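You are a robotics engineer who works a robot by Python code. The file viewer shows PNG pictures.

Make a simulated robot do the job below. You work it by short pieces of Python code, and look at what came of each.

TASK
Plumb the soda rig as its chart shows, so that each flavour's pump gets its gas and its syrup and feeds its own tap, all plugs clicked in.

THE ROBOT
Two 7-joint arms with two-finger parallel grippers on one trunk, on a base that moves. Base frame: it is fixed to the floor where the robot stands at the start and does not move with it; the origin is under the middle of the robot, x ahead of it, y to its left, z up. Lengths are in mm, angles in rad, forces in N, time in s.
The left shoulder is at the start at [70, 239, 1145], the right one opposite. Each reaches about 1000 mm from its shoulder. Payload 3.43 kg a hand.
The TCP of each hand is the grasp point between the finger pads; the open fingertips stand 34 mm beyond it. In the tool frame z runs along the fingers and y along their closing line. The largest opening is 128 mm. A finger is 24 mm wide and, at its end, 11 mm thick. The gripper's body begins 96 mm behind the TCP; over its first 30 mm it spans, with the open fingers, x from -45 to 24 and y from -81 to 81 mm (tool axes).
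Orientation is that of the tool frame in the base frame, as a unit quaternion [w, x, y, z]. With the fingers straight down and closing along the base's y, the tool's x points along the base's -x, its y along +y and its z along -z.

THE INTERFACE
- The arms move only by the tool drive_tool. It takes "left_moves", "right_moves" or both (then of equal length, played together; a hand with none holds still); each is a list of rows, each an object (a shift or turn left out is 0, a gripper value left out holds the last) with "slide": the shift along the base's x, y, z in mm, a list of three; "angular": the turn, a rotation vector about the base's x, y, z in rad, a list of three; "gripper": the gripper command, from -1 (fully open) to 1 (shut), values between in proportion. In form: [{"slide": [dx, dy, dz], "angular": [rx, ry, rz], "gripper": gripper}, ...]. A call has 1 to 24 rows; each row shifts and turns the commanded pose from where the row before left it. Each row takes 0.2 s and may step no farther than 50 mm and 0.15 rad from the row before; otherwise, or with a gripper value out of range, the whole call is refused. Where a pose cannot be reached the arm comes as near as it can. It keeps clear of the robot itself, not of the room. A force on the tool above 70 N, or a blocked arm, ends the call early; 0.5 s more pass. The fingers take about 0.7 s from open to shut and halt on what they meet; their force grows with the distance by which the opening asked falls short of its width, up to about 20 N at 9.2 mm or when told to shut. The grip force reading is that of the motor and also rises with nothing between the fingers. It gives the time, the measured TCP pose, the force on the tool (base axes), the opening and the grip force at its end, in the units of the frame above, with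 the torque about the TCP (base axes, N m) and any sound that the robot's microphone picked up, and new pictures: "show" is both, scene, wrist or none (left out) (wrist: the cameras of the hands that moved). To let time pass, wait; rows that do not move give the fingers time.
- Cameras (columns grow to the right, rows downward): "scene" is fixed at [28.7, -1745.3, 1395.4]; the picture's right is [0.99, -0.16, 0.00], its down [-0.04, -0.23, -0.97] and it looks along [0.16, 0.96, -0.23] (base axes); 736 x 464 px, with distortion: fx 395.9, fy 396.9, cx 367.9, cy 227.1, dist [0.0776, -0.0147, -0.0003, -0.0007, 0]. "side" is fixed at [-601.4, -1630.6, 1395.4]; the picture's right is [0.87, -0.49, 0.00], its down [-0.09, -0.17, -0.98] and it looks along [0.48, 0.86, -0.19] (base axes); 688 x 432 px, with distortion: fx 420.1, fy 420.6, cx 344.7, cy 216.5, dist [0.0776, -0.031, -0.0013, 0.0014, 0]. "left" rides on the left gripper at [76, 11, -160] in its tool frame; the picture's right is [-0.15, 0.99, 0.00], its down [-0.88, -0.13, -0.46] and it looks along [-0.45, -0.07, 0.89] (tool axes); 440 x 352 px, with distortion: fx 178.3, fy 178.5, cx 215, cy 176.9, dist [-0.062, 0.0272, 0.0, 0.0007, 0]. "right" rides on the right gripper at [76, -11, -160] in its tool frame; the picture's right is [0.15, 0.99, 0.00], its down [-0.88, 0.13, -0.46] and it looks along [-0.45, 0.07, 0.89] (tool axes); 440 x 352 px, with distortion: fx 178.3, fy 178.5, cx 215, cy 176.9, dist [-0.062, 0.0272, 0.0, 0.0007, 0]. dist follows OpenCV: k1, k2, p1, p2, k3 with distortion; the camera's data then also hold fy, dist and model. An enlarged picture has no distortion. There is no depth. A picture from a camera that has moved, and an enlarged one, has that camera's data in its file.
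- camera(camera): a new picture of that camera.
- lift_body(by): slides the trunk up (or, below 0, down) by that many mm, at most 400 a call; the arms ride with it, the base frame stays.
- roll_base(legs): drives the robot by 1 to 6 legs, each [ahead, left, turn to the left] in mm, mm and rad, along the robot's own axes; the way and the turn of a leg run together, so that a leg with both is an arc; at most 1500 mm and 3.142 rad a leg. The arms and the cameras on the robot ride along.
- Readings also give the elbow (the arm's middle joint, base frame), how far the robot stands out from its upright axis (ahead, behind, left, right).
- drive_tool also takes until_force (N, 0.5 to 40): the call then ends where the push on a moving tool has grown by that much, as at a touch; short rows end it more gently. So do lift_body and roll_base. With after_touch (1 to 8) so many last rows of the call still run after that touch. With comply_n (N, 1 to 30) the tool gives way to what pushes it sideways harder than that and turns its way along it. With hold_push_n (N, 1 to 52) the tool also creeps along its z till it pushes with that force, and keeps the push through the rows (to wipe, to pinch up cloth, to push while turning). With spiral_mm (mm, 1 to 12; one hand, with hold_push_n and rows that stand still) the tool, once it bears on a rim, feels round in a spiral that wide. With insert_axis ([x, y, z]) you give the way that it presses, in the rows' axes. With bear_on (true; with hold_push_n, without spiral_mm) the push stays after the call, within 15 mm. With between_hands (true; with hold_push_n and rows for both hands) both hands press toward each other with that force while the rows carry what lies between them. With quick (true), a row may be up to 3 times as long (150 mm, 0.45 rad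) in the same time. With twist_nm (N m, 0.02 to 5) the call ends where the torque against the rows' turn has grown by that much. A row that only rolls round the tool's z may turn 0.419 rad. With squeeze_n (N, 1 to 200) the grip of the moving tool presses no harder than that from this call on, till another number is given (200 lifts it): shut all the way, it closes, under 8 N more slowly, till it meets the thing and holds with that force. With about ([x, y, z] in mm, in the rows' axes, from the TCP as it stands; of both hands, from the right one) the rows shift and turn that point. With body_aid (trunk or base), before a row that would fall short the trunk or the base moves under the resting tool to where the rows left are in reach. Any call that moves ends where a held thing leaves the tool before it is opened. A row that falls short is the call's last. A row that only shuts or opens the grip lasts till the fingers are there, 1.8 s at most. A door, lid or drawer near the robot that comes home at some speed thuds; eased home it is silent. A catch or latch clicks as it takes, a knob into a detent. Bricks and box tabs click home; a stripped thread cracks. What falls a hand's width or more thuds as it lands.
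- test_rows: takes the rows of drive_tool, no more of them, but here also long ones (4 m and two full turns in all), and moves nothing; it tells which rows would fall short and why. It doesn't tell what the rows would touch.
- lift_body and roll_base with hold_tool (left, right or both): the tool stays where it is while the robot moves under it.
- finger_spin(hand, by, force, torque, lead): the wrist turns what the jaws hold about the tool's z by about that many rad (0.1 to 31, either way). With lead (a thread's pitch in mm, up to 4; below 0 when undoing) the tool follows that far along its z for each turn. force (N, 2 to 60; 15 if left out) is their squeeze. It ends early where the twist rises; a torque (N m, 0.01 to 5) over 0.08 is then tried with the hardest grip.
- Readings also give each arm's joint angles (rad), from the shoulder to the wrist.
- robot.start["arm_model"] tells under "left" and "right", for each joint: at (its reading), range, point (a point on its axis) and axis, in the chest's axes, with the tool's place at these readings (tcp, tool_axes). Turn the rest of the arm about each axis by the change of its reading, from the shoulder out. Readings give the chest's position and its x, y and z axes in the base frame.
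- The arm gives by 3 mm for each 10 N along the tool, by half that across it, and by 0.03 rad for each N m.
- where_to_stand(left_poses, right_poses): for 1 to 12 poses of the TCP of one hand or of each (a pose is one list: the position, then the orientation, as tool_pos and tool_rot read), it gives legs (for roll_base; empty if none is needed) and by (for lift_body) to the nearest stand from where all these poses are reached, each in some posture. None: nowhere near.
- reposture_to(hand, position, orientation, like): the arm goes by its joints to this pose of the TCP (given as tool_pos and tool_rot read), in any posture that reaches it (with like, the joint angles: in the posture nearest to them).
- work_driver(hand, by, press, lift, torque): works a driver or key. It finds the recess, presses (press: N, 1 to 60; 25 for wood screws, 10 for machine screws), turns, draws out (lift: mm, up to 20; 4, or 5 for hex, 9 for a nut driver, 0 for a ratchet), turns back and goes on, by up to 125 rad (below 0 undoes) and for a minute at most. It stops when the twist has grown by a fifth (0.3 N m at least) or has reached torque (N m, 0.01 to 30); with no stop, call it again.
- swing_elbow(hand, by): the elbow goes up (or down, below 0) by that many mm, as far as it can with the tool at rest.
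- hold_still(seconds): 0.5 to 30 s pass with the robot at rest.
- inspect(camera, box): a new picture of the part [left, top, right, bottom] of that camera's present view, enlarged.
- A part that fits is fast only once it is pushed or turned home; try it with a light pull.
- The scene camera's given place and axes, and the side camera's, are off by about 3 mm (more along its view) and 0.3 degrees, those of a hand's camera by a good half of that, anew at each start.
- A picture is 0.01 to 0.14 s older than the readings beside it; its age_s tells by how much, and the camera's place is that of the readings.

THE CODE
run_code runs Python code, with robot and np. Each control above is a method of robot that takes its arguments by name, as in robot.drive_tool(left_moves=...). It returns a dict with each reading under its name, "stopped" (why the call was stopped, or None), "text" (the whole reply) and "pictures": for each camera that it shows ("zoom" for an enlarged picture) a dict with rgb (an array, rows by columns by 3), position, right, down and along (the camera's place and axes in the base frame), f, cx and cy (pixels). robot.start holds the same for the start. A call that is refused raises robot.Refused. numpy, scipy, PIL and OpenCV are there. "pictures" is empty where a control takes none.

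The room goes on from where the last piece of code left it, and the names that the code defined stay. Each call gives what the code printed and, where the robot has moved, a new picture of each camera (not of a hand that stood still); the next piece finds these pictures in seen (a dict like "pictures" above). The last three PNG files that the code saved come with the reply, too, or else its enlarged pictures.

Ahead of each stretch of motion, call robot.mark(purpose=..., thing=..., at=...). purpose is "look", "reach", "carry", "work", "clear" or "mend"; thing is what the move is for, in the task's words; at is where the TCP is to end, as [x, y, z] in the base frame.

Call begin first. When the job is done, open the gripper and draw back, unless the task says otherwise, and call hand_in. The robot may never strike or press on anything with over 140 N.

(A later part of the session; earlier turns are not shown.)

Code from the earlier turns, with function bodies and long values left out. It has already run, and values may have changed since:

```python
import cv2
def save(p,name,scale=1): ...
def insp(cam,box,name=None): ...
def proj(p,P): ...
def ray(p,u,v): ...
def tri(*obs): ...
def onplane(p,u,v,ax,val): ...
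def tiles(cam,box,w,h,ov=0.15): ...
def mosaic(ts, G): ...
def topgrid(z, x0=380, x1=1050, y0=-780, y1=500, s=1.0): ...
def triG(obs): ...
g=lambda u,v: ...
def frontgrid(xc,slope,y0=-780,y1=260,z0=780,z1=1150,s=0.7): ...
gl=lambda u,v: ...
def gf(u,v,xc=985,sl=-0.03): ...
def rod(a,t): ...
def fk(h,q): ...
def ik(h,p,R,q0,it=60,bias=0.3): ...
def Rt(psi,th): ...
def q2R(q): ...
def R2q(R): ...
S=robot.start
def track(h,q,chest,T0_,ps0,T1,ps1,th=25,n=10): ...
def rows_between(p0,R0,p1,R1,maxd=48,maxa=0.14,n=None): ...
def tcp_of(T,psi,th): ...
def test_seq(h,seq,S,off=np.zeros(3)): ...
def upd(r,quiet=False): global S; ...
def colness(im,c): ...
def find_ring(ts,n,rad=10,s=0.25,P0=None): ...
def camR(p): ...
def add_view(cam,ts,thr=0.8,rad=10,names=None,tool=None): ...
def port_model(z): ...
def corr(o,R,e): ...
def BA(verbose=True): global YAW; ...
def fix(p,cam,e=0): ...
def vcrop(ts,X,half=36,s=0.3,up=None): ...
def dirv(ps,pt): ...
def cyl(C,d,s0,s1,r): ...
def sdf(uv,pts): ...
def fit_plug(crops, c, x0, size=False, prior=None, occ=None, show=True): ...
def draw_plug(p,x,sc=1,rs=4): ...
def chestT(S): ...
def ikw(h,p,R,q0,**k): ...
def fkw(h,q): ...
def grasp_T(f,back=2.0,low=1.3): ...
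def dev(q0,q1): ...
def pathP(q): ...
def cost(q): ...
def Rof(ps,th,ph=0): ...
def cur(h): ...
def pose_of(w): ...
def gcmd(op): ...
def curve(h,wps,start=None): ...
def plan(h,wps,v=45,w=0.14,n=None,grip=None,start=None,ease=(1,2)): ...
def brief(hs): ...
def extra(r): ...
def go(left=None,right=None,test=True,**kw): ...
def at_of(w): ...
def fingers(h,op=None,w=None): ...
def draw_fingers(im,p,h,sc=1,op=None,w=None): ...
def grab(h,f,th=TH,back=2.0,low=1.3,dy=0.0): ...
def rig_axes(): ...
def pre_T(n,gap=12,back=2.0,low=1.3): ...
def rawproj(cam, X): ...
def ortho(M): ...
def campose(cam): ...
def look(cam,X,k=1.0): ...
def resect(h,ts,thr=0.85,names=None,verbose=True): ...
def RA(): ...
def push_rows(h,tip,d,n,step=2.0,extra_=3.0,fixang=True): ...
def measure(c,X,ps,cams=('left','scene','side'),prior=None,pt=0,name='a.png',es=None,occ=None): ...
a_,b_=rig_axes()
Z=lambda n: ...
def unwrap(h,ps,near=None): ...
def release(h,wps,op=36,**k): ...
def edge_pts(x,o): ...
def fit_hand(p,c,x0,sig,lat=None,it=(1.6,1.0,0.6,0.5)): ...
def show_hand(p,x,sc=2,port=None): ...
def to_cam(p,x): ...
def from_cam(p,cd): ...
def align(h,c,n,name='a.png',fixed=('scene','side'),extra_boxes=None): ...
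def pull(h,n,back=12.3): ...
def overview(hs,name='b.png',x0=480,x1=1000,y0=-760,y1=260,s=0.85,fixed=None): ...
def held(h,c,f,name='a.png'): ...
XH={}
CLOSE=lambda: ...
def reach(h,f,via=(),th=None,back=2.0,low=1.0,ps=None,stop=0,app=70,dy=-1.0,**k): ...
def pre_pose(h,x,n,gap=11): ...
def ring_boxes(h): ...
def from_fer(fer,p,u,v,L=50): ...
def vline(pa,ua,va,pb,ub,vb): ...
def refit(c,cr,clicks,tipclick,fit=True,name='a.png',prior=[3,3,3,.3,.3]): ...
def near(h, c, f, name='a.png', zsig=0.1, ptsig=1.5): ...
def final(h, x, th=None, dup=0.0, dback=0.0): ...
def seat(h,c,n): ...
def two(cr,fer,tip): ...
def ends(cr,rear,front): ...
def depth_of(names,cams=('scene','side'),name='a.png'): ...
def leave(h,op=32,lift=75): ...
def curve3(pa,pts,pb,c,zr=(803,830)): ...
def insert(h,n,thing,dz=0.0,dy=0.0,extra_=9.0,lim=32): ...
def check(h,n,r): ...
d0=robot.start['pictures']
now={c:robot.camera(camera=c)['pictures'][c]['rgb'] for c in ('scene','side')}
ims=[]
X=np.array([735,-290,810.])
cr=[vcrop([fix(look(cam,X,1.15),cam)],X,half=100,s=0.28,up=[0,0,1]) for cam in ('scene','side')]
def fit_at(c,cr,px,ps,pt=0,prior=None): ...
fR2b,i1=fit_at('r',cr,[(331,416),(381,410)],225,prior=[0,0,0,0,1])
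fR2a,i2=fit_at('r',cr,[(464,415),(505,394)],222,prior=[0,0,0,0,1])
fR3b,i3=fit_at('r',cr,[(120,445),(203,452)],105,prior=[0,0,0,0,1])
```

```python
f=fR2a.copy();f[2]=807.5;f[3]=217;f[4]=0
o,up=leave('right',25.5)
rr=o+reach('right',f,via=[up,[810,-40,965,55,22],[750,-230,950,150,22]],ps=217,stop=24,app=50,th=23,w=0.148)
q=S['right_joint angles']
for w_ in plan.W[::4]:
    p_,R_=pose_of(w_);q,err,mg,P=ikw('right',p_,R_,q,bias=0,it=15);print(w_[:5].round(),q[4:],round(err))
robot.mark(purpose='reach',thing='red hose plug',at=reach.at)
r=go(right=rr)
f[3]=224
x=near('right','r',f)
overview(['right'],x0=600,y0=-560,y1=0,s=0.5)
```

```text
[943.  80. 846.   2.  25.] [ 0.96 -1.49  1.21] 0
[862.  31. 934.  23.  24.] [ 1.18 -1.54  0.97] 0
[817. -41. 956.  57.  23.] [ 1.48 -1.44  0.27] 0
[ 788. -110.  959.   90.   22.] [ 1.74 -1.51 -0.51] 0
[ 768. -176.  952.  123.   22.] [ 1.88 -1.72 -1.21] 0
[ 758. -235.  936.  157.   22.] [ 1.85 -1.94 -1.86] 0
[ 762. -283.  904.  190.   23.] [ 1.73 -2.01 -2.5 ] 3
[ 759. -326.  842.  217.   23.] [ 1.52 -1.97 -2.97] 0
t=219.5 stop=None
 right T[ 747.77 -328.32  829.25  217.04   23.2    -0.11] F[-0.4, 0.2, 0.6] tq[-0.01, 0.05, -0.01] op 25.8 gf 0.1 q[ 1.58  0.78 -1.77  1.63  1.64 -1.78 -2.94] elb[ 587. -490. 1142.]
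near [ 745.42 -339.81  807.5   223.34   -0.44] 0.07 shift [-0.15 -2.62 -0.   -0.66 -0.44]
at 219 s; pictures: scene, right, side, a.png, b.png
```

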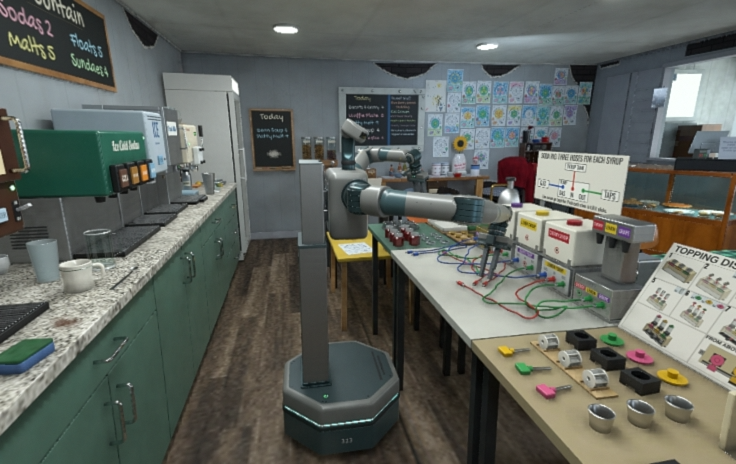

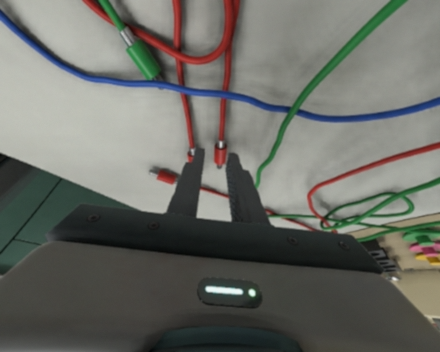

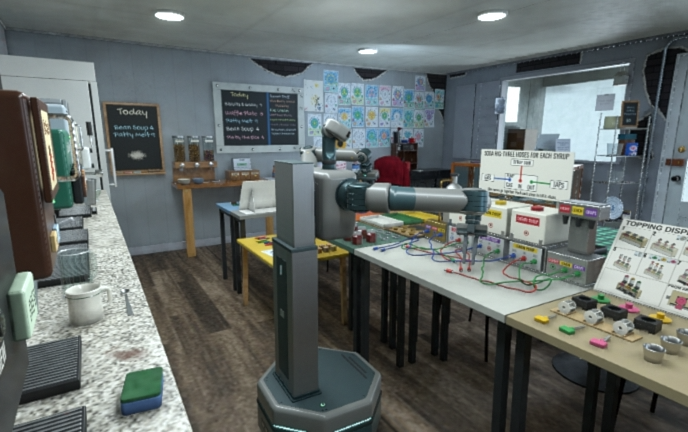

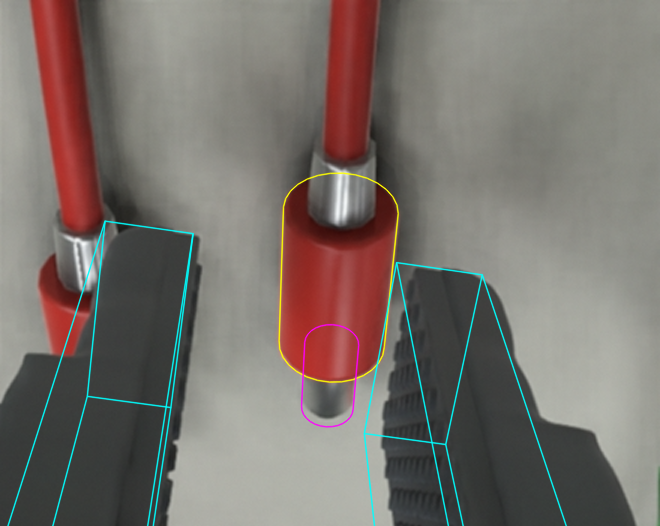

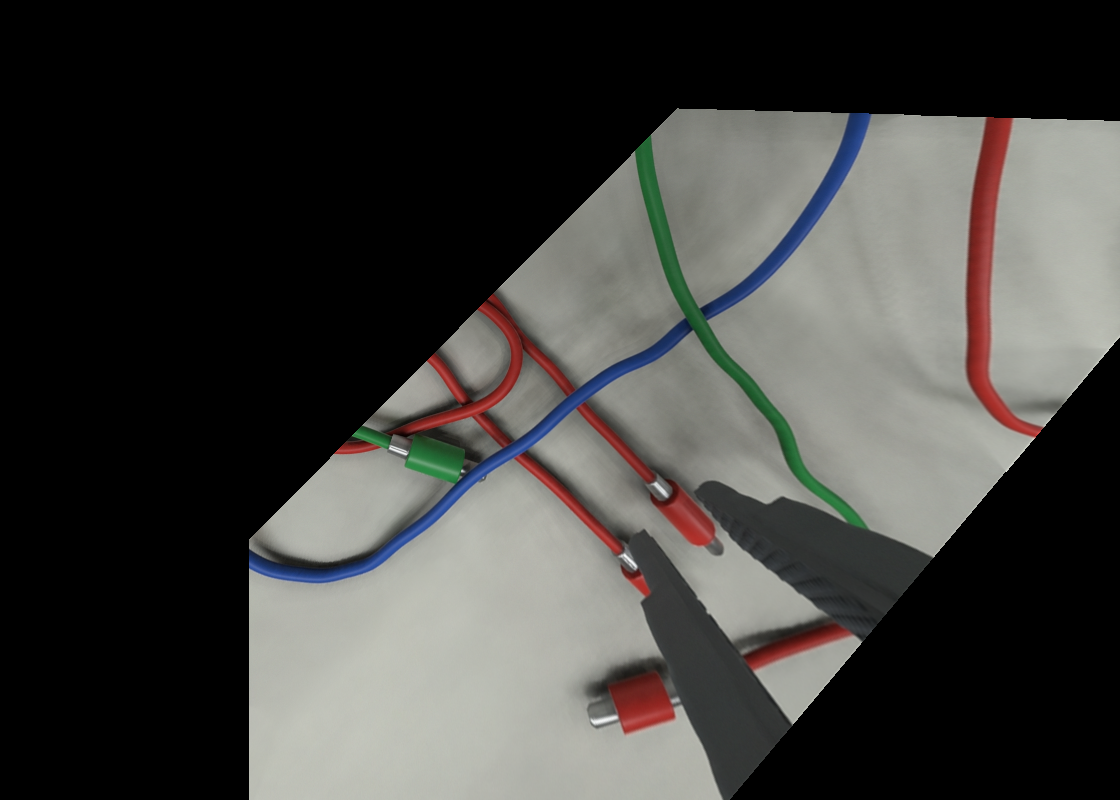

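```python
xa=x.copy();xa[3]=218
rr=final('right',xa,th=23,dup=-0.3,dback=0.5)
# take up the sideways offset in the first row, before the tips reach the barrel
yv=Rof(218,0)[:,1];tot=sum(np.array(r_.get('slide',[0,0,0])) for r_ in rr);lat=tot@yv
for r_ in rr:
    if 'slide' in r_: r_['slide']=(np.array(r_['slide'])-yv*(np.array(r_['slide'])@yv)).tolist()
rr[0]['slide']=(np.array(rr[0]['slide'])+yv*lat).tolist();print(lat,len(rr))
r=go(right=rr)
held('right','r',x,name='a.png')
assert 13<S['right_opening']<16.5
wp=pre_pose('right',XH['right'],'Gin');print(wp)
rr=plan('right',[[738,-340,880,195,20],[725,-310,975,145,18],[790,-255,975,65,22],[*(wp[:3]-a_*60+[0,0,28]),10,wp[4]],wp],v=45,w=0.148,ease=(1,2))
robot.mark(purpose='carry',thing='red hose plug to the grape pump IN',at=at_of(wp))
r=go(right=rr)
x=align('right','r','Gin',name='b.png',extra_boxes=ring_boxes('right'))
save(insp('side',[385,228,545,300]),'c.png',1.9)
```

```text
T aim [ 747.18 -336.06  805.48] corner z 800.8
5.450252570509188 5
['left_mean force: [-0.04, 0.18, -0.07]', 'right_mean force: [0.04, 0.2, -0.22]']
t=221.6 stop=None
 right T[ 749.65 -337.32  805.71  218.06   22.61    0.13] F[-0.3, 0.3, 0.4] tq[-0.01, 0.02, 0.0] op 14.8 gf 20.0 q[ 1.57  0.79 -1.8   1.62  1.62 -1.73 -2.97] elb[ 585. -494. 1134.]
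held [ 747.23 -337.33  807.5   219.03   -1.73] [  0.1  -15.72 206.08] rms 0.8 vs T [ 1.91 -1.49  1.79]
[ 927.78 -244.71  847.75    1.7    24.35]
t=228.4 stop=None
 right T[ 928.12 -242.49  849.13    1.77   24.37   -0.03] F[-0.6, 0.9, 0.4] tq[0.03, -0.01, 0.0] op 14.8 gf 20.0 q[ 1.7   0.77 -1.89  1.71  1.26 -1.08  1.02] elb[ 588. -486. 1175.]
resect ['Cgas'] [ 0.08  0.06 -0.08] [-0.08  0.18  0.05] rms 0.02
carried [-12.94   1.67   2.82] [ 2.86 -0.02] | refit tip [-13.59   1.63   2.8 ] [ 2.67 -0.06] rms 0.85
at 228 s; pictures: scene, right, side, a.png, b.png, c.png
```

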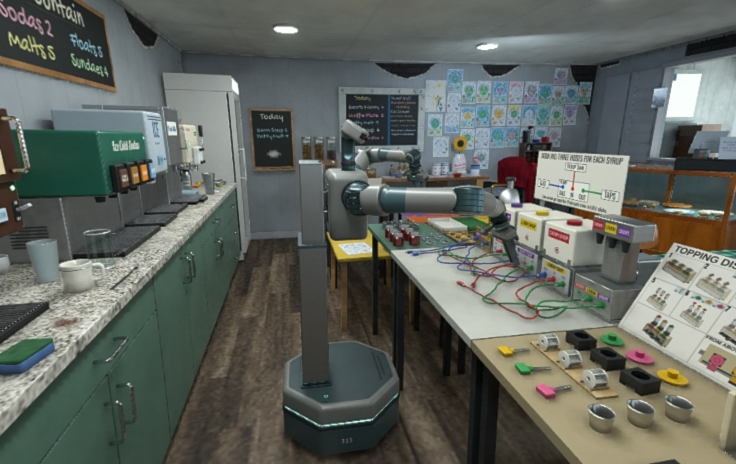

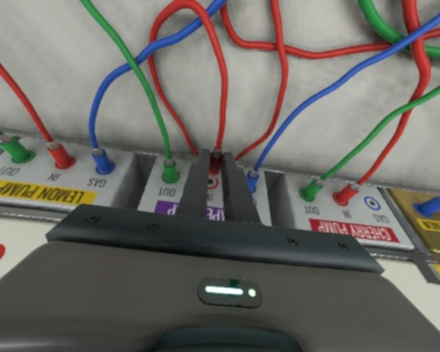

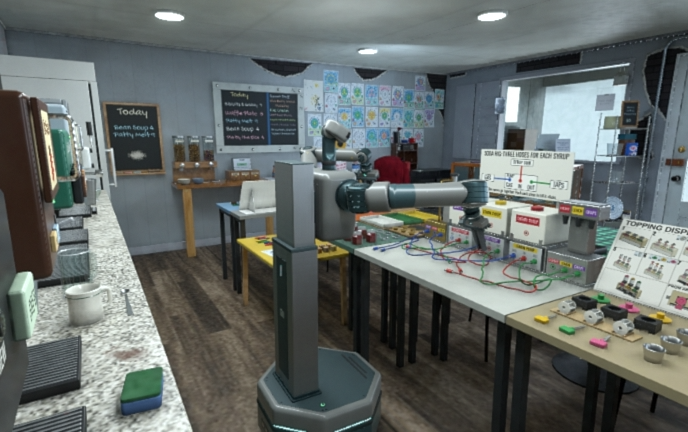

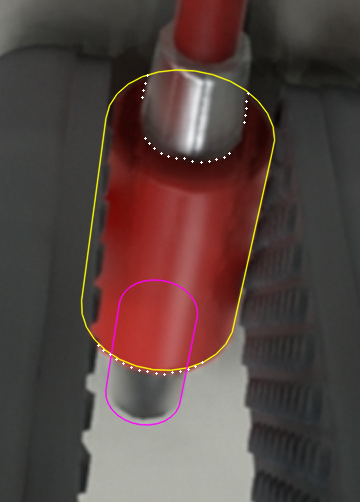

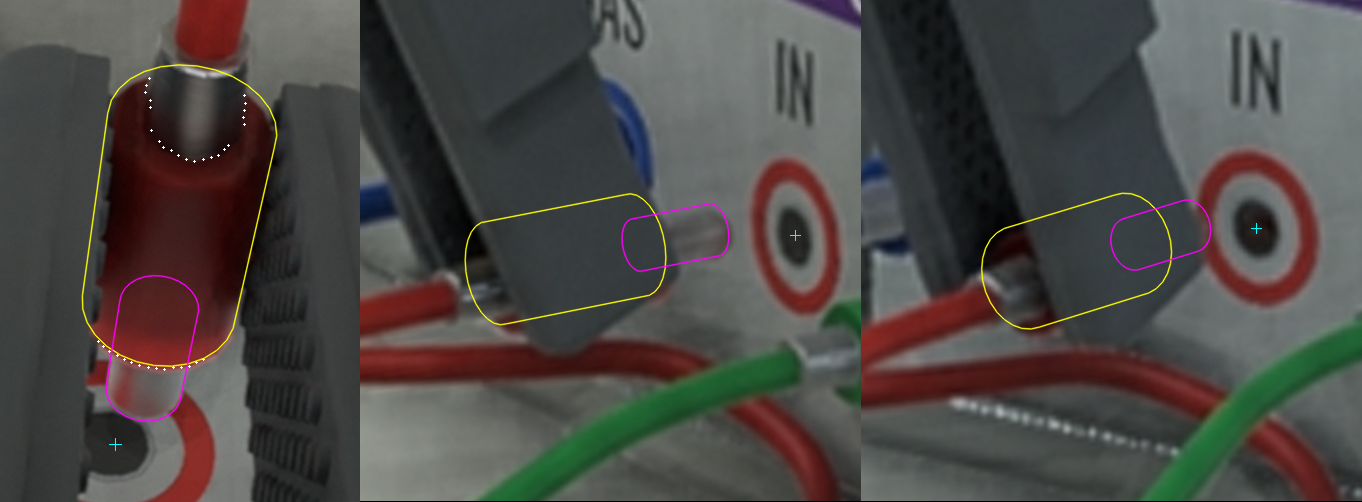

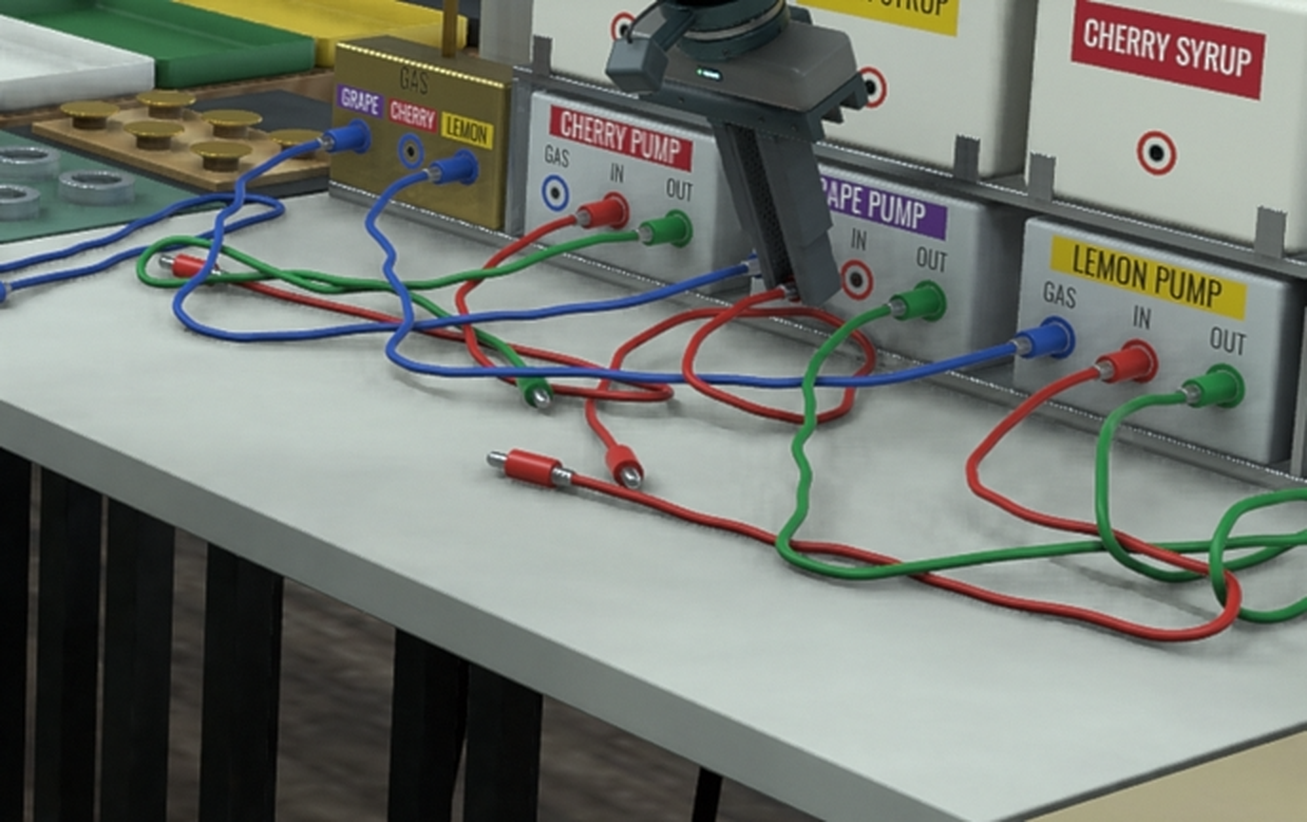

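```python
r=insert('right','Gin','red plug into the grape pump IN port',dz=-0.4,extra_=8.5)
seat('right','r','Gin')
```

```text
['heard: snap']
t=231.5 stop=None
 right T[ 952.72 -242.92  846.02    0.73   23.07   -0.15] F[-25.7, -1.9, 7.7] tq[-0.03, 0.61, 0.03] op 14.7 gf 19.1 q[ 1.68  0.71 -1.88  1.57  1.32 -1.07  0.95] elb[ 604. -464. 1171.]
moved [24.57 -1.16 -3.11] need 27.6
t=232.5 stop=None
 right T[ 953.93 -243.71  847.23    0.74   24.37   -0.16] F[1.7, -1.0, 1.6] tq[-0.03, 0.05, -0.01] op 14.7 gf 20.0 q[ 1.68  0.73 -1.88  1.61  1.28 -1.07  0.99] elb[ 602. -471. 1172.]
pull 1.7 N, moved [ 1.18 -0.83  1.21]
Gin front face rel [-2.29 -1.86  0.36] [1.03 1.58]
at 233 s; pictures: scene, right, side, 670_zoom.png, 671_zoom.png
```

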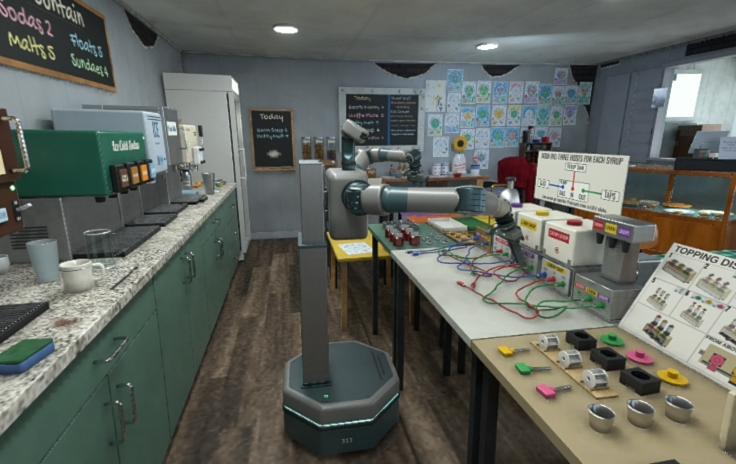

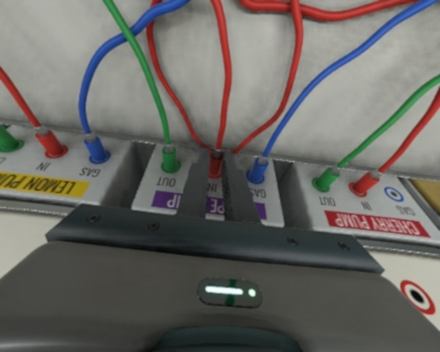

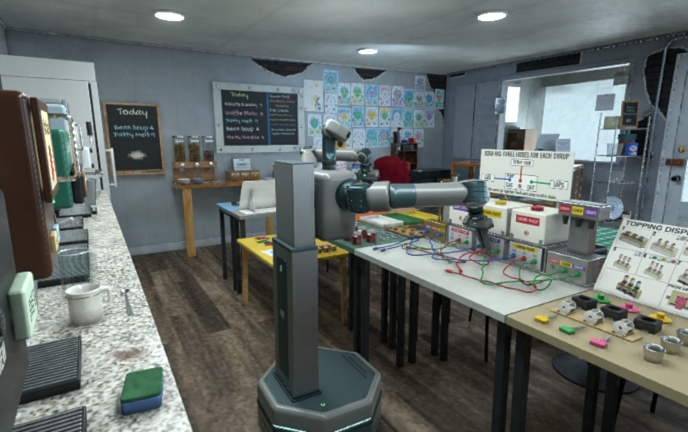

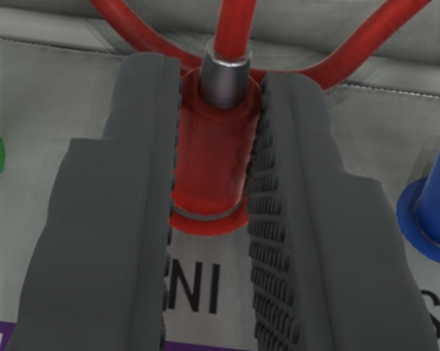

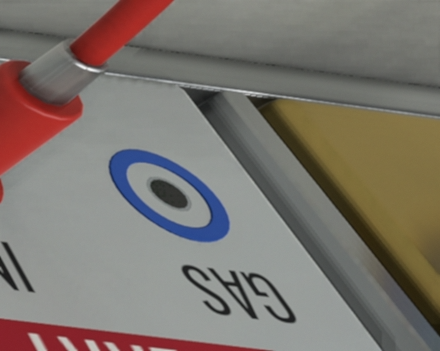

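```python
robot.mark(purpose='work',thing='red plug in the grape pump IN port (light check pull)',at=(np.array(S['right_tool_pos'])-a_*2).round(1).tolist())
pull('right','Gin',2.0)
save(seat('right','r','Gin'),'a.png')
depth_of(['Gin','Lin','Cin'],name='b.png')
```

```text
t=233.1 stop=None
 right T[ 953.87 -243.7   847.14    0.86   24.82   -0.19] F[8.6, -0.5, 0.6] tq[0.02, -0.12, 0.0] op 14.7 gf 20.5 q[ 1.68  0.73 -1.88  1.62  1.27 -1.06  1.  ] elb[ 599. -472. 1175.]
pull 8.6 N, moved [-0.06  0.02 -0.09]
HOLDS ['tapG', 'Gout', 'Ggas', 'Cout', 'Cin', 'gasG', 'Lin', 'Lgas', 'tapL', 'Lout', 'gasL', 'Gin']
Gin front face rel [-1.32 -0.24  0.39] [1.12 1.69]
Gin hose/ferrule edge at [np.float64(-36.4), np.float64(-36.5)]
Lin hose/ferrule edge at [np.float64(-34.7), np.float64(-33.8)]
Cin hose/ferrule edge at [np.float64(-35.6), np.float64(-35.0)]
at 233 s; pictures: scene, side, a.png, b.png
```

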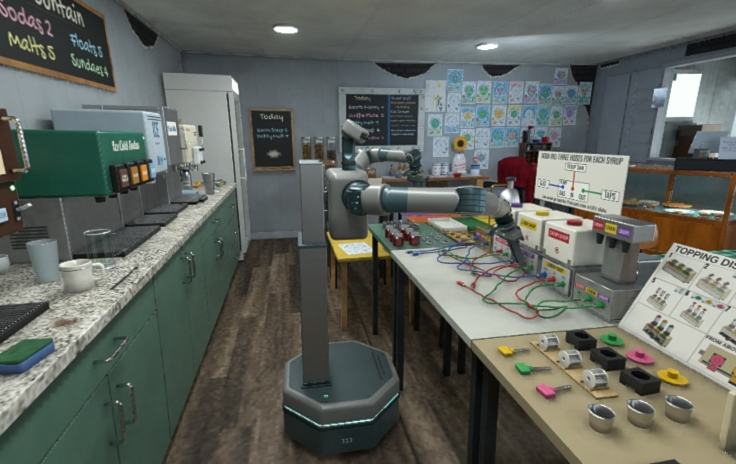

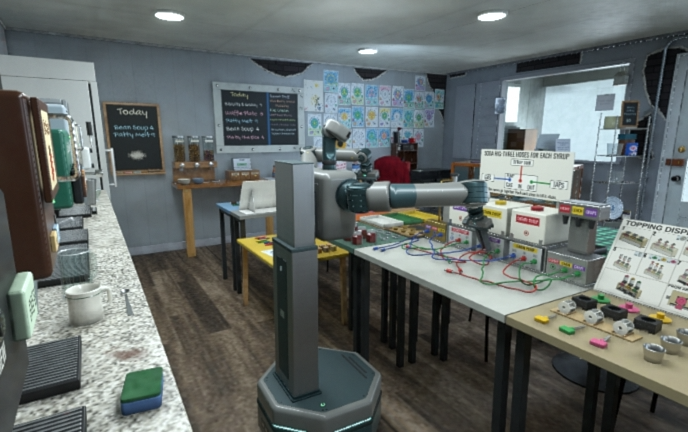

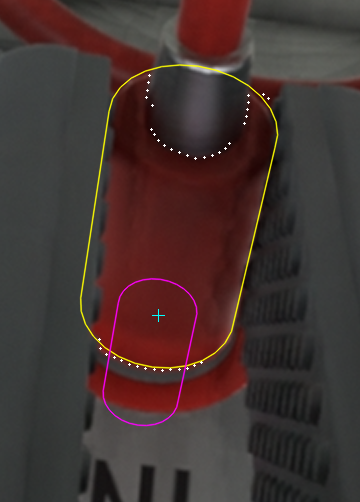

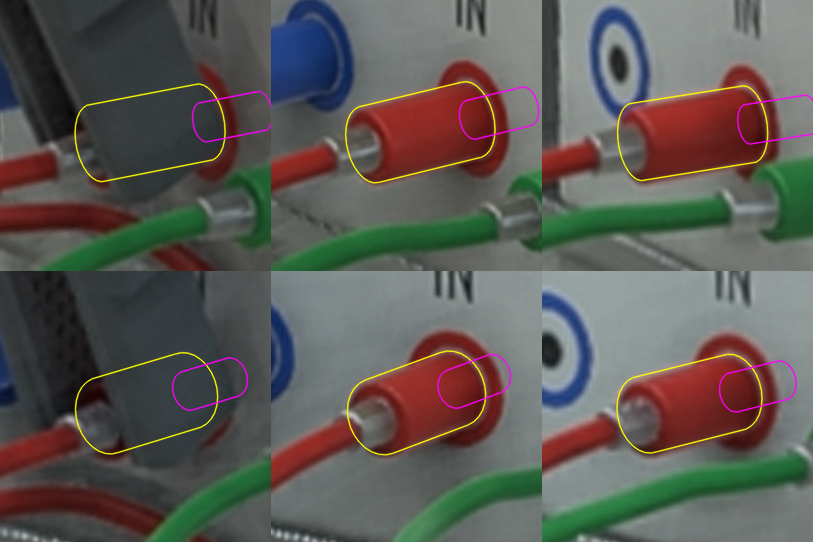

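```python
overview(['right'],name='a.png',x0=520,x1=1000,y0=-700,y1=260,s=0.8)
ps_=insp('side',[385,228,565,308]);pc_=insp('scene',[430,245,570,325])
save(ps_,'b.png',1.6);save(pc_,'c.png',1.5)
```

```text
at 233 s; pictures: a.png, b.png, c.png
```

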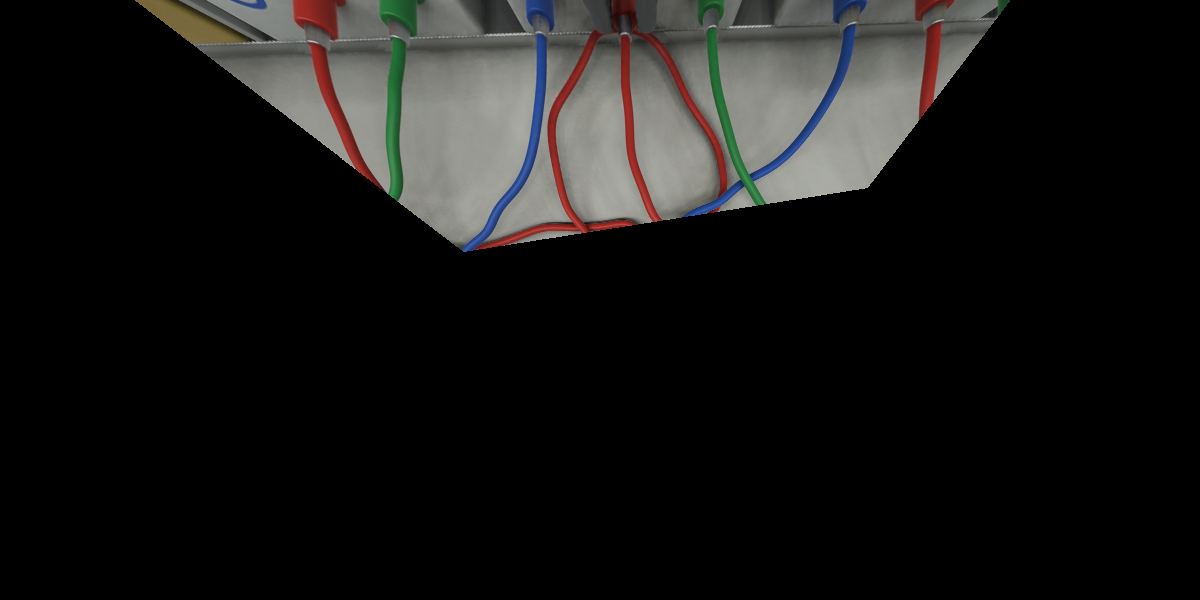

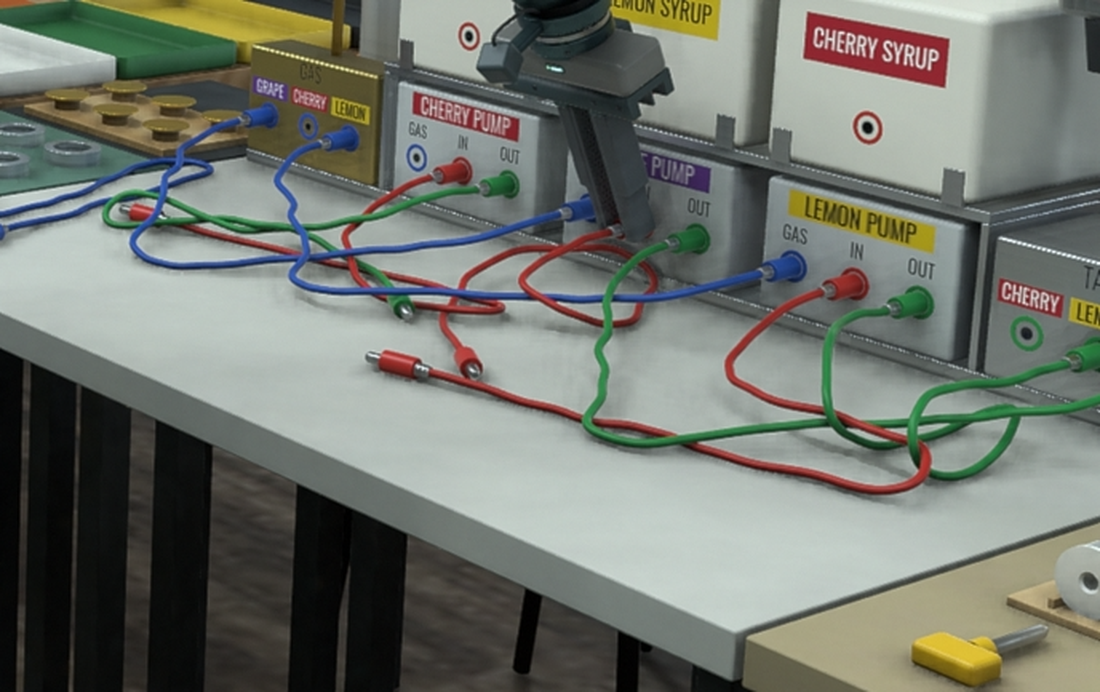

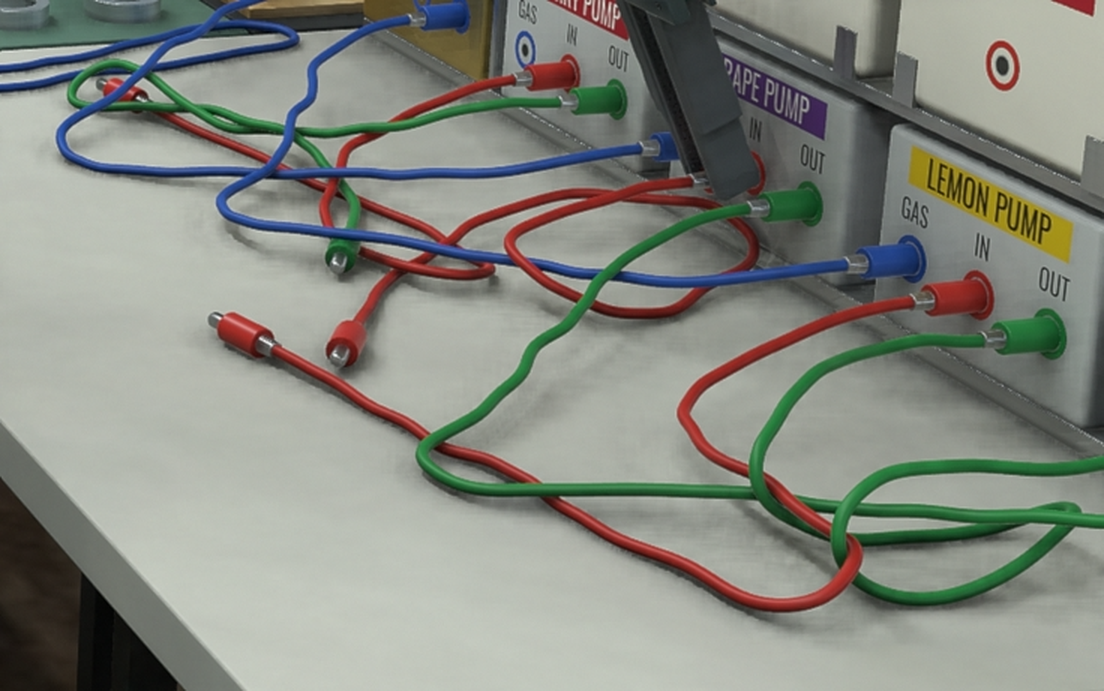

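```python
A_=fix(ps_,'side');B_=fix(pc_,'scene')
X,e=tri((A_,400/1.6,305/1.6),(B_,341/1.5,254/1.5));print(X,e)
print(rawproj('left',X))
cr=[vcrop([fix(look(cam,X,k),cam)],X,half=60,s=0.25,up=[0,0,1]) for cam,k in (('scene',1),('side',1),('left',1))]
save(np.hstack([p['rgb'] for p in cr]),'a.png')
```

```text
[ 749.6  -210.92  806.08] [0.6, 0.6]
[[-3739.55 -1830.97]]
at 233 s; pictures: a.png
```

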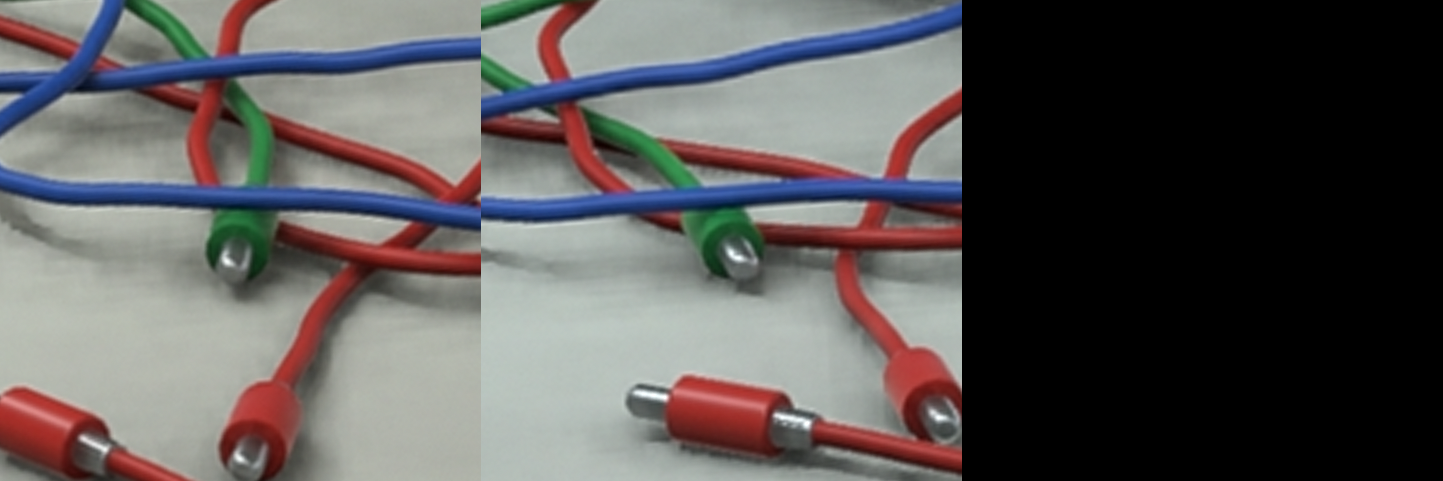

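```python
cr=cr[:2]
f,im=fit_at('g',cr,[(241,238),(724-481,238)],-122,prior=[0,0,0,0.02,0.5])
tip,e=tri((cr[0],233,268),(cr[1],744-481,263));print('tip',tip,e)
save(im,'a.png',2)
print('blue');P=curve3(cr[0],[(10,180),(80,193),(160,195),(240,196),(320,201),(400,209),(470,217)],[cr[1]],'b',zr=(803,860))
print('red R1');P=curve3(cr[0],[(198,150),(205,175),(300,237),(350,250),(420,262)],[cr[1]],'r',zr=(800,815))
print('green');P=curve3(cr[0],[(257,175),(263,140),(240,100),(190,45)],[cr[1]],'g',zr=(800,830))
for nm,px,ps in (('R2b',[(262,425),(925-481,388)],-125),('R3b',[(45,428),(728-481,415)],100)):
    C,e=tri((cr[0],*px[0]),(cr[1],*px[1]));print(nm,C,e)
```

```text
[ 749.16 -212.46  807.09] -> [ 750.02 -210.46  806.1  -123.15   18.44] 0.47
tip [ 738.12 -231.25  806.91] [0.05, 0.05]
blue
[ 703.74 -172.49  816.75] 0.88
[ 717.33 -185.23  815.25] 0.94
[ 732.41 -200.52  817.25] 0.95
[ 752.66 -204.42  815.25] 0.93
[ 761.45 -232.23  821.25] 0.94
[ 775.67 -248.08  822.  ] 0.94
[ 793.17 -251.76  818.5 ] 0.93
red R1
[ 770.07 -141.8   806.  ] 0.97
[ 765.36 -156.24  804.25] 0.54
[ 763.95 -215.69  806.25] 0.91
[ 760.23 -251.72  814.75] 0.99
[ 771.8  -266.97  814.75] 0.96
green
[ 771.46 -174.65  809.  ] 0.64
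[ 786.27 -146.98  808.  ] 0.93
[ 792.84 -119.    809.75] 0.8
[799.66 -72.88 810.75] 0.92
R2b [ 696.02 -336.78  808.28] [0.07, 0.07]
R3b [ 648.98 -318.92  808.46] [0.44, 0.44]
at 233 s; pictures: a.png
```

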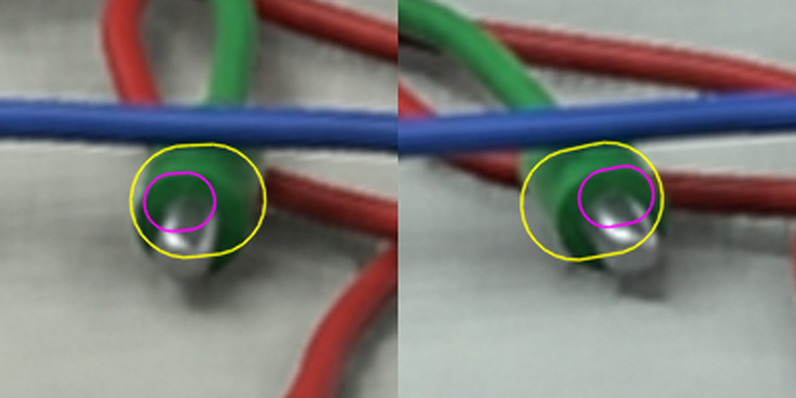

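```python
f=np.array([750.5,-208.5,807.8,-119,0])
o,up=leave('right',32)
for th in (25,):
    rows=reach('right',f,via=[up,[850,-225,950,-55,20]],ps=-119,th=th,stop=60,app=35,w=0.148)
    print(len(rows),plan.end)
    t=robot.test_rows(right_moves=(o+rows)[:24]);print(t['text'])
for ps in (-115,-120,-125,-130,-135):
    t=test_seq('right',[(up[:3],2,24),([850,-225,950],-55,20),([760,-190,880],ps,25),([750,-208,807],ps,25)],S);print(ps,t['text'][:300])
print(robot.start['arm_model']['right'])
```

```text
17 [ 762.89 -184.09  861.18 -119.     25.      0.  ]
right hand would fall short: row 19 (row 19: joint 3, 7 at its end (1 is at the shoulder); short by 9.0 mm and 0.017 rad; another posture of the arm reaches the last pose; with body_aid the robot looks for a place from which the rows are in reach)
-115 right hand would fall short: row 4 (row 4: joint 3, 7 at its end (1 is at the shoulder); short by 39.0 mm and 0.017 rad; another posture of the arm reaches the last pose; with body_aid the robot looks for a place from which the rows are in reach)
-120 right hand would fall short: row 4 (row 4: joint 3, 7 at its end (1 is at the shoulder); short by 77.0 mm and 0.017 rad; another posture of the arm reaches the last pose; with body_aid the robot looks for a place from which the rows are in reach)
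-125 right hand would fall short: row 3, 4 (row 3: joint 3, 7 at its end (1 is at the shoulder); short by 7.0 mm and 0.07 rad; another posture of the arm reaches the last pose; with body_aid the robot looks for a place from which the rows are in reach)
-130 right hand would fall short: row 3, 4 (row 3: joint 3, 7 at its end (1 is at the shoulder); short by 12.0 mm and 0.122 rad; another posture of the arm reaches the last pose; with body_aid the robot looks for a place from which the rows are in reach)
-135 right hand would fall short: row 3, 4 (row 3: joint 3, 7 at its end (1 is at the shoulder); short by 16.0 mm and 0.192 rad; another posture of the arm reaches the last pose; with body_aid the robot looks for a place from which the rows are in reach)
{'at': [-0.0932, 2.54486, 0.64141, 1.57324, 2.59112, -1.82963, 0.54035], 'range': [[-1.15192, 2.96706], [-0.40143, 2.56563], [-2.56563, 2.56563], [0.03491, 2.51327], [-2.86234, 2.86234], [-2.00713, 2.00713], [-3.00197, 3.00197]], 'point': [[66.5, -162.1, 0.7], [66.5, -238.3, 0.8], [76.0, -310.4, 106.8], [125.4, -462.5, 362.5], [217.1, -427.3, 417.5], [406.6, -313.6, 477.1], [406.9, -313.7, 422.1]], 'axis': [[0.0, -1.0, 0.001], [-0.9959, 0.0001, 0.09], [0.0744, -0.5611, 0.8244], [-0.5554, 0.6633, 0.5016], [0.8281, 0.4965, 0.2603], [0.5133, -0.8582, 0.004], [0.0058, -0.0012, -1.0]], 'slides': [False, False, False, False, False, False, False], 'tcp': [408.0, -313.9, 241.1], 'tool_axes': [[-1.0, 0.0012, -0.0058], [0.0012, 1.0, -0.0012], [0.0058, -0.0012, -1.0]]}
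at 233 s; pictures: scene, side
```

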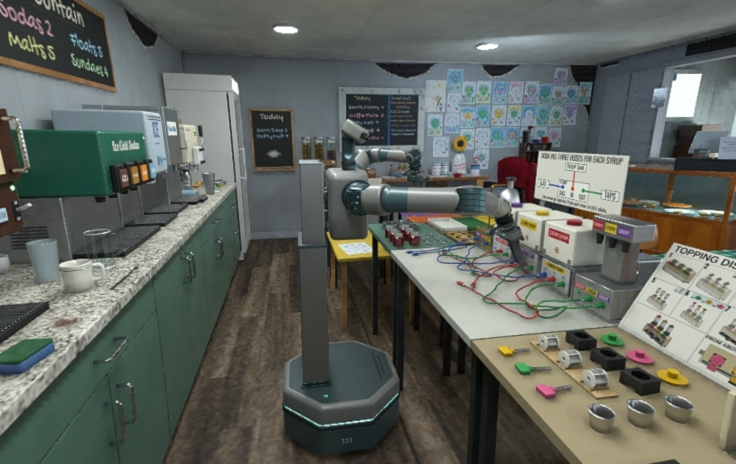

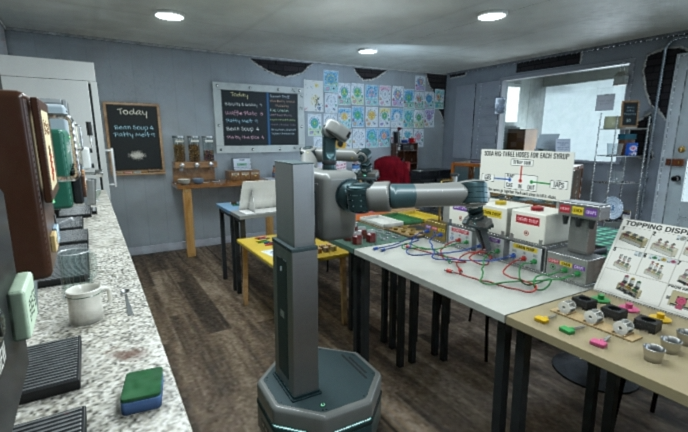

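```python
def tt(h,seq):
    t=test_seq(h,seq,S)['text'];return 'OK' if 'every row is in reach' in t else t[22:130]
for th in (15,25,32):
  for ps in (-100,-105,-110,-115):
    print(th,ps,tt('right',[(up[:3],2,24),([850,-225,950],-55,20),([760,-190,880],ps,th),([755,-200,840],ps,th),([750,-208,807],ps,th)]))
for th in (15,25,32):
  for ps in (225,232,241):
    print(th,ps,tt('right',[(up[:3],2,24),([800,-225,950],80,20),([760,-225,930],160,20),([760,-190,880],ps,th),([755,-200,840],ps,th),([750,-208,807],ps,th)]))
```

```text
15 -100 OK
15 -105 OK
15 -110 short: row 5 (row 5: joint 3, 7 at its end (1 is at the shoulder); short by 11.0 mm and 0.0 rad; another pos
15 -115 short: row 4, 5 (row 4: joint 3, 7 at its end (1 is at the shoulder); short by 11.0 mm and 0.017 rad; anothe
25 -100 OK
25 -105 OK
25 -110 short: row 5 (row 5: joint 3, 7 at its end (1 is at the shoulder); short by 13.0 mm and 0.017 rad; another p
25 -115 short: row 5 (row 5: joint 3, 7 at its end (1 is at the shoulder); short by 36.0 mm and 0.017 rad; another p
32 -100 OK
32 -105 OK
32 -110 short: row 5 (row 5: joint 3, 7 at its end (1 is at the shoulder); short by 13.0 mm and 0.017 rad; another p
32 -115 short: row 4, 5 (row 4: joint 3, 7 at its end (1 is at the shoulder); short by 11.0 mm and 0.0 rad; another 
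15 225 OK
15 232 OK
15 241 short: row 5, 6 (row 5: joint 7 at its end (1 is at the shoulder); short by 31.0 mm and 0.017 rad; another p
25 225 OK
25 232 OK
25 241 short: row 5, 6 (row 5: joint 6, 7 at its end (1 is at the shoulder); short by 32.0 mm and 0.0 rad; another 
32 225 OK
32 232 OK
32 241 short: row 5, 6 (row 5: joint 6, 7 at its end (1 is at the shoulder); short by 22.0 mm and 0.0 rad; another
at 233 s; pictures: scene, side
```

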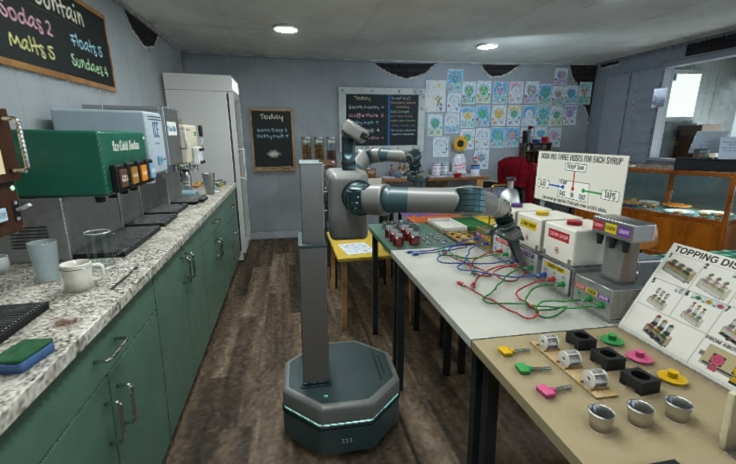

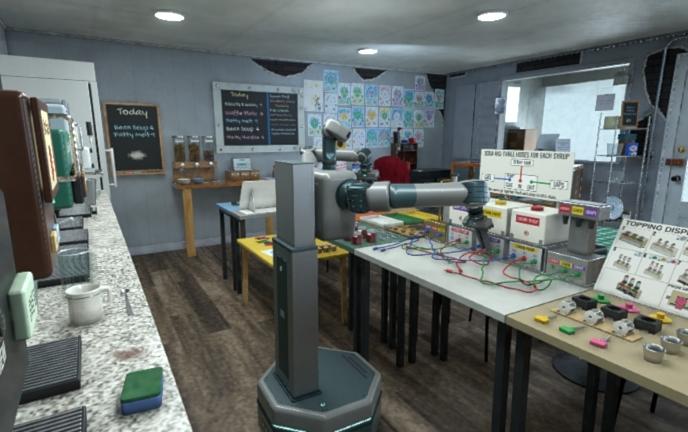

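```python
f=np.array([750,-210,807.8,-121,0])
o,up=leave('right',32)
robot.mark(purpose='clear',thing='red plug in the grape pump IN port',at=at_of(up))
rows=reach('right',f,via=[up,[850,-225,945,-45,22]],ps=-103,th=25,stop=48,app=40,w=0.148)
print(len(rows),plan.end);k=next(i for i,w in enumerate(plan.W) if w[2]>up[2]-5)
t=robot.test_rows(right_moves=(o+rows)[:24]);print(t['text'])
assert 'every row is in reach' in t['text']
robot.mark(purpose='reach',thing='free green plug of the cherry pump OUT hose',at=reach.at)
r=go(right=o+rows)
z=fix(look('right',f[:3],1.6),'right');save(draw_plug(z,f,1.5),'a.png')
overview(['right'],name='b.png',x0=600,x1=980,y0=-500,y1=200,s=0.6)
```

```text
16 [ 754.62 -188.29  850.3  -103.     25.      0.  ]
every row is in reach
t=239.1 stop=None
 right T[ 750.33 -186.72  848.6  -102.88   24.65   -0.01] F[0.0, -0.3, -0.3] tq[0.01, 0.0, 0.03] op 32.0 gf 0.0 q[ 2.03  0.29 -2.39  1.8   1.88 -1.28  3.02] elb[ 643. -309. 1306.]
at 239 s; pictures: scene, right, side, a.png, b.png
```

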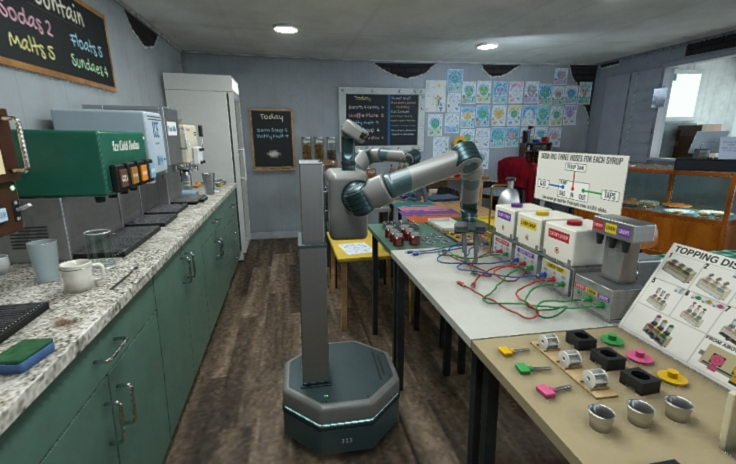

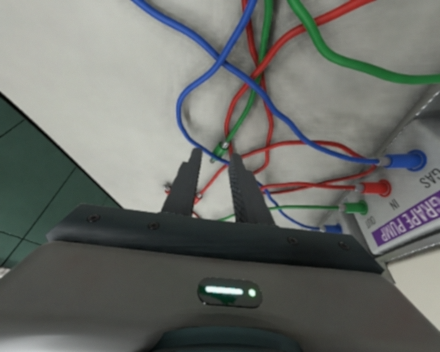

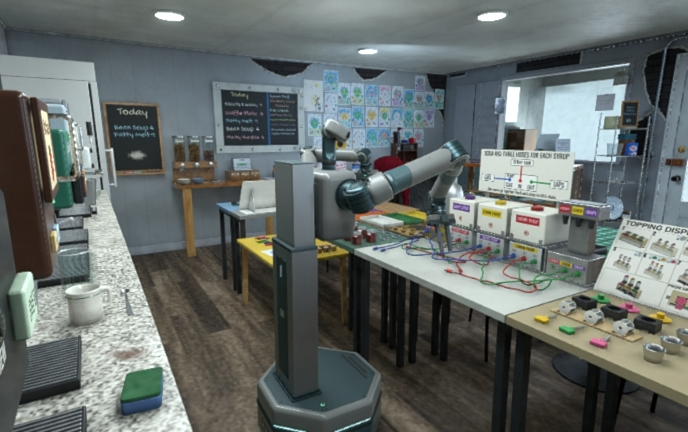

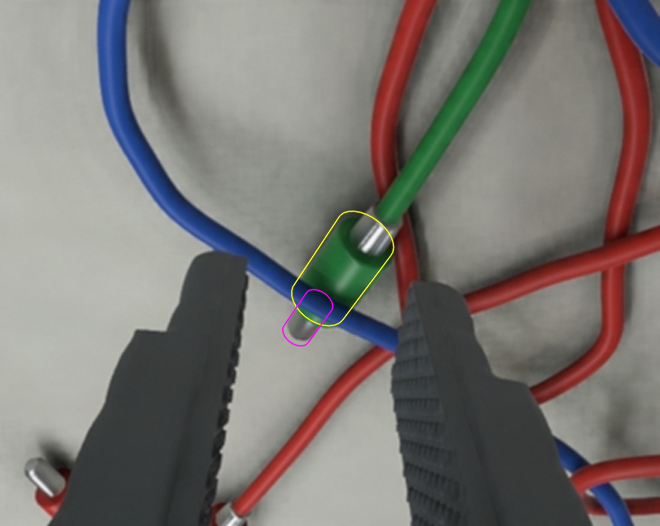

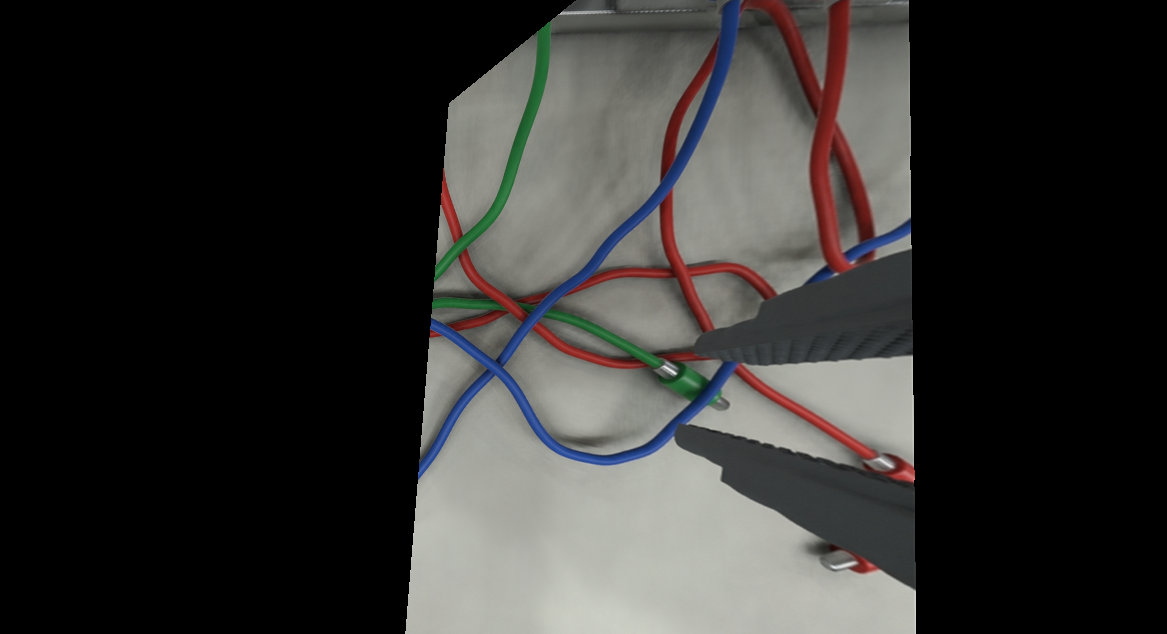

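```python
zw=fix(look('right',f[:3],1.0),'right')
cw=vcrop([z],f[:3],half=50,s=0.2)
cs=[vcrop([fix(look(cam,f[:3]),cam)],f[:3],half=50,s=0.2,up=[0,0,1]) for cam in ('scene','side')]
save(np.hstack([draw_plug(p,f) for p in [cw]+cs]),'a.png')
```

```text
at 239 s; pictures: a.png
```

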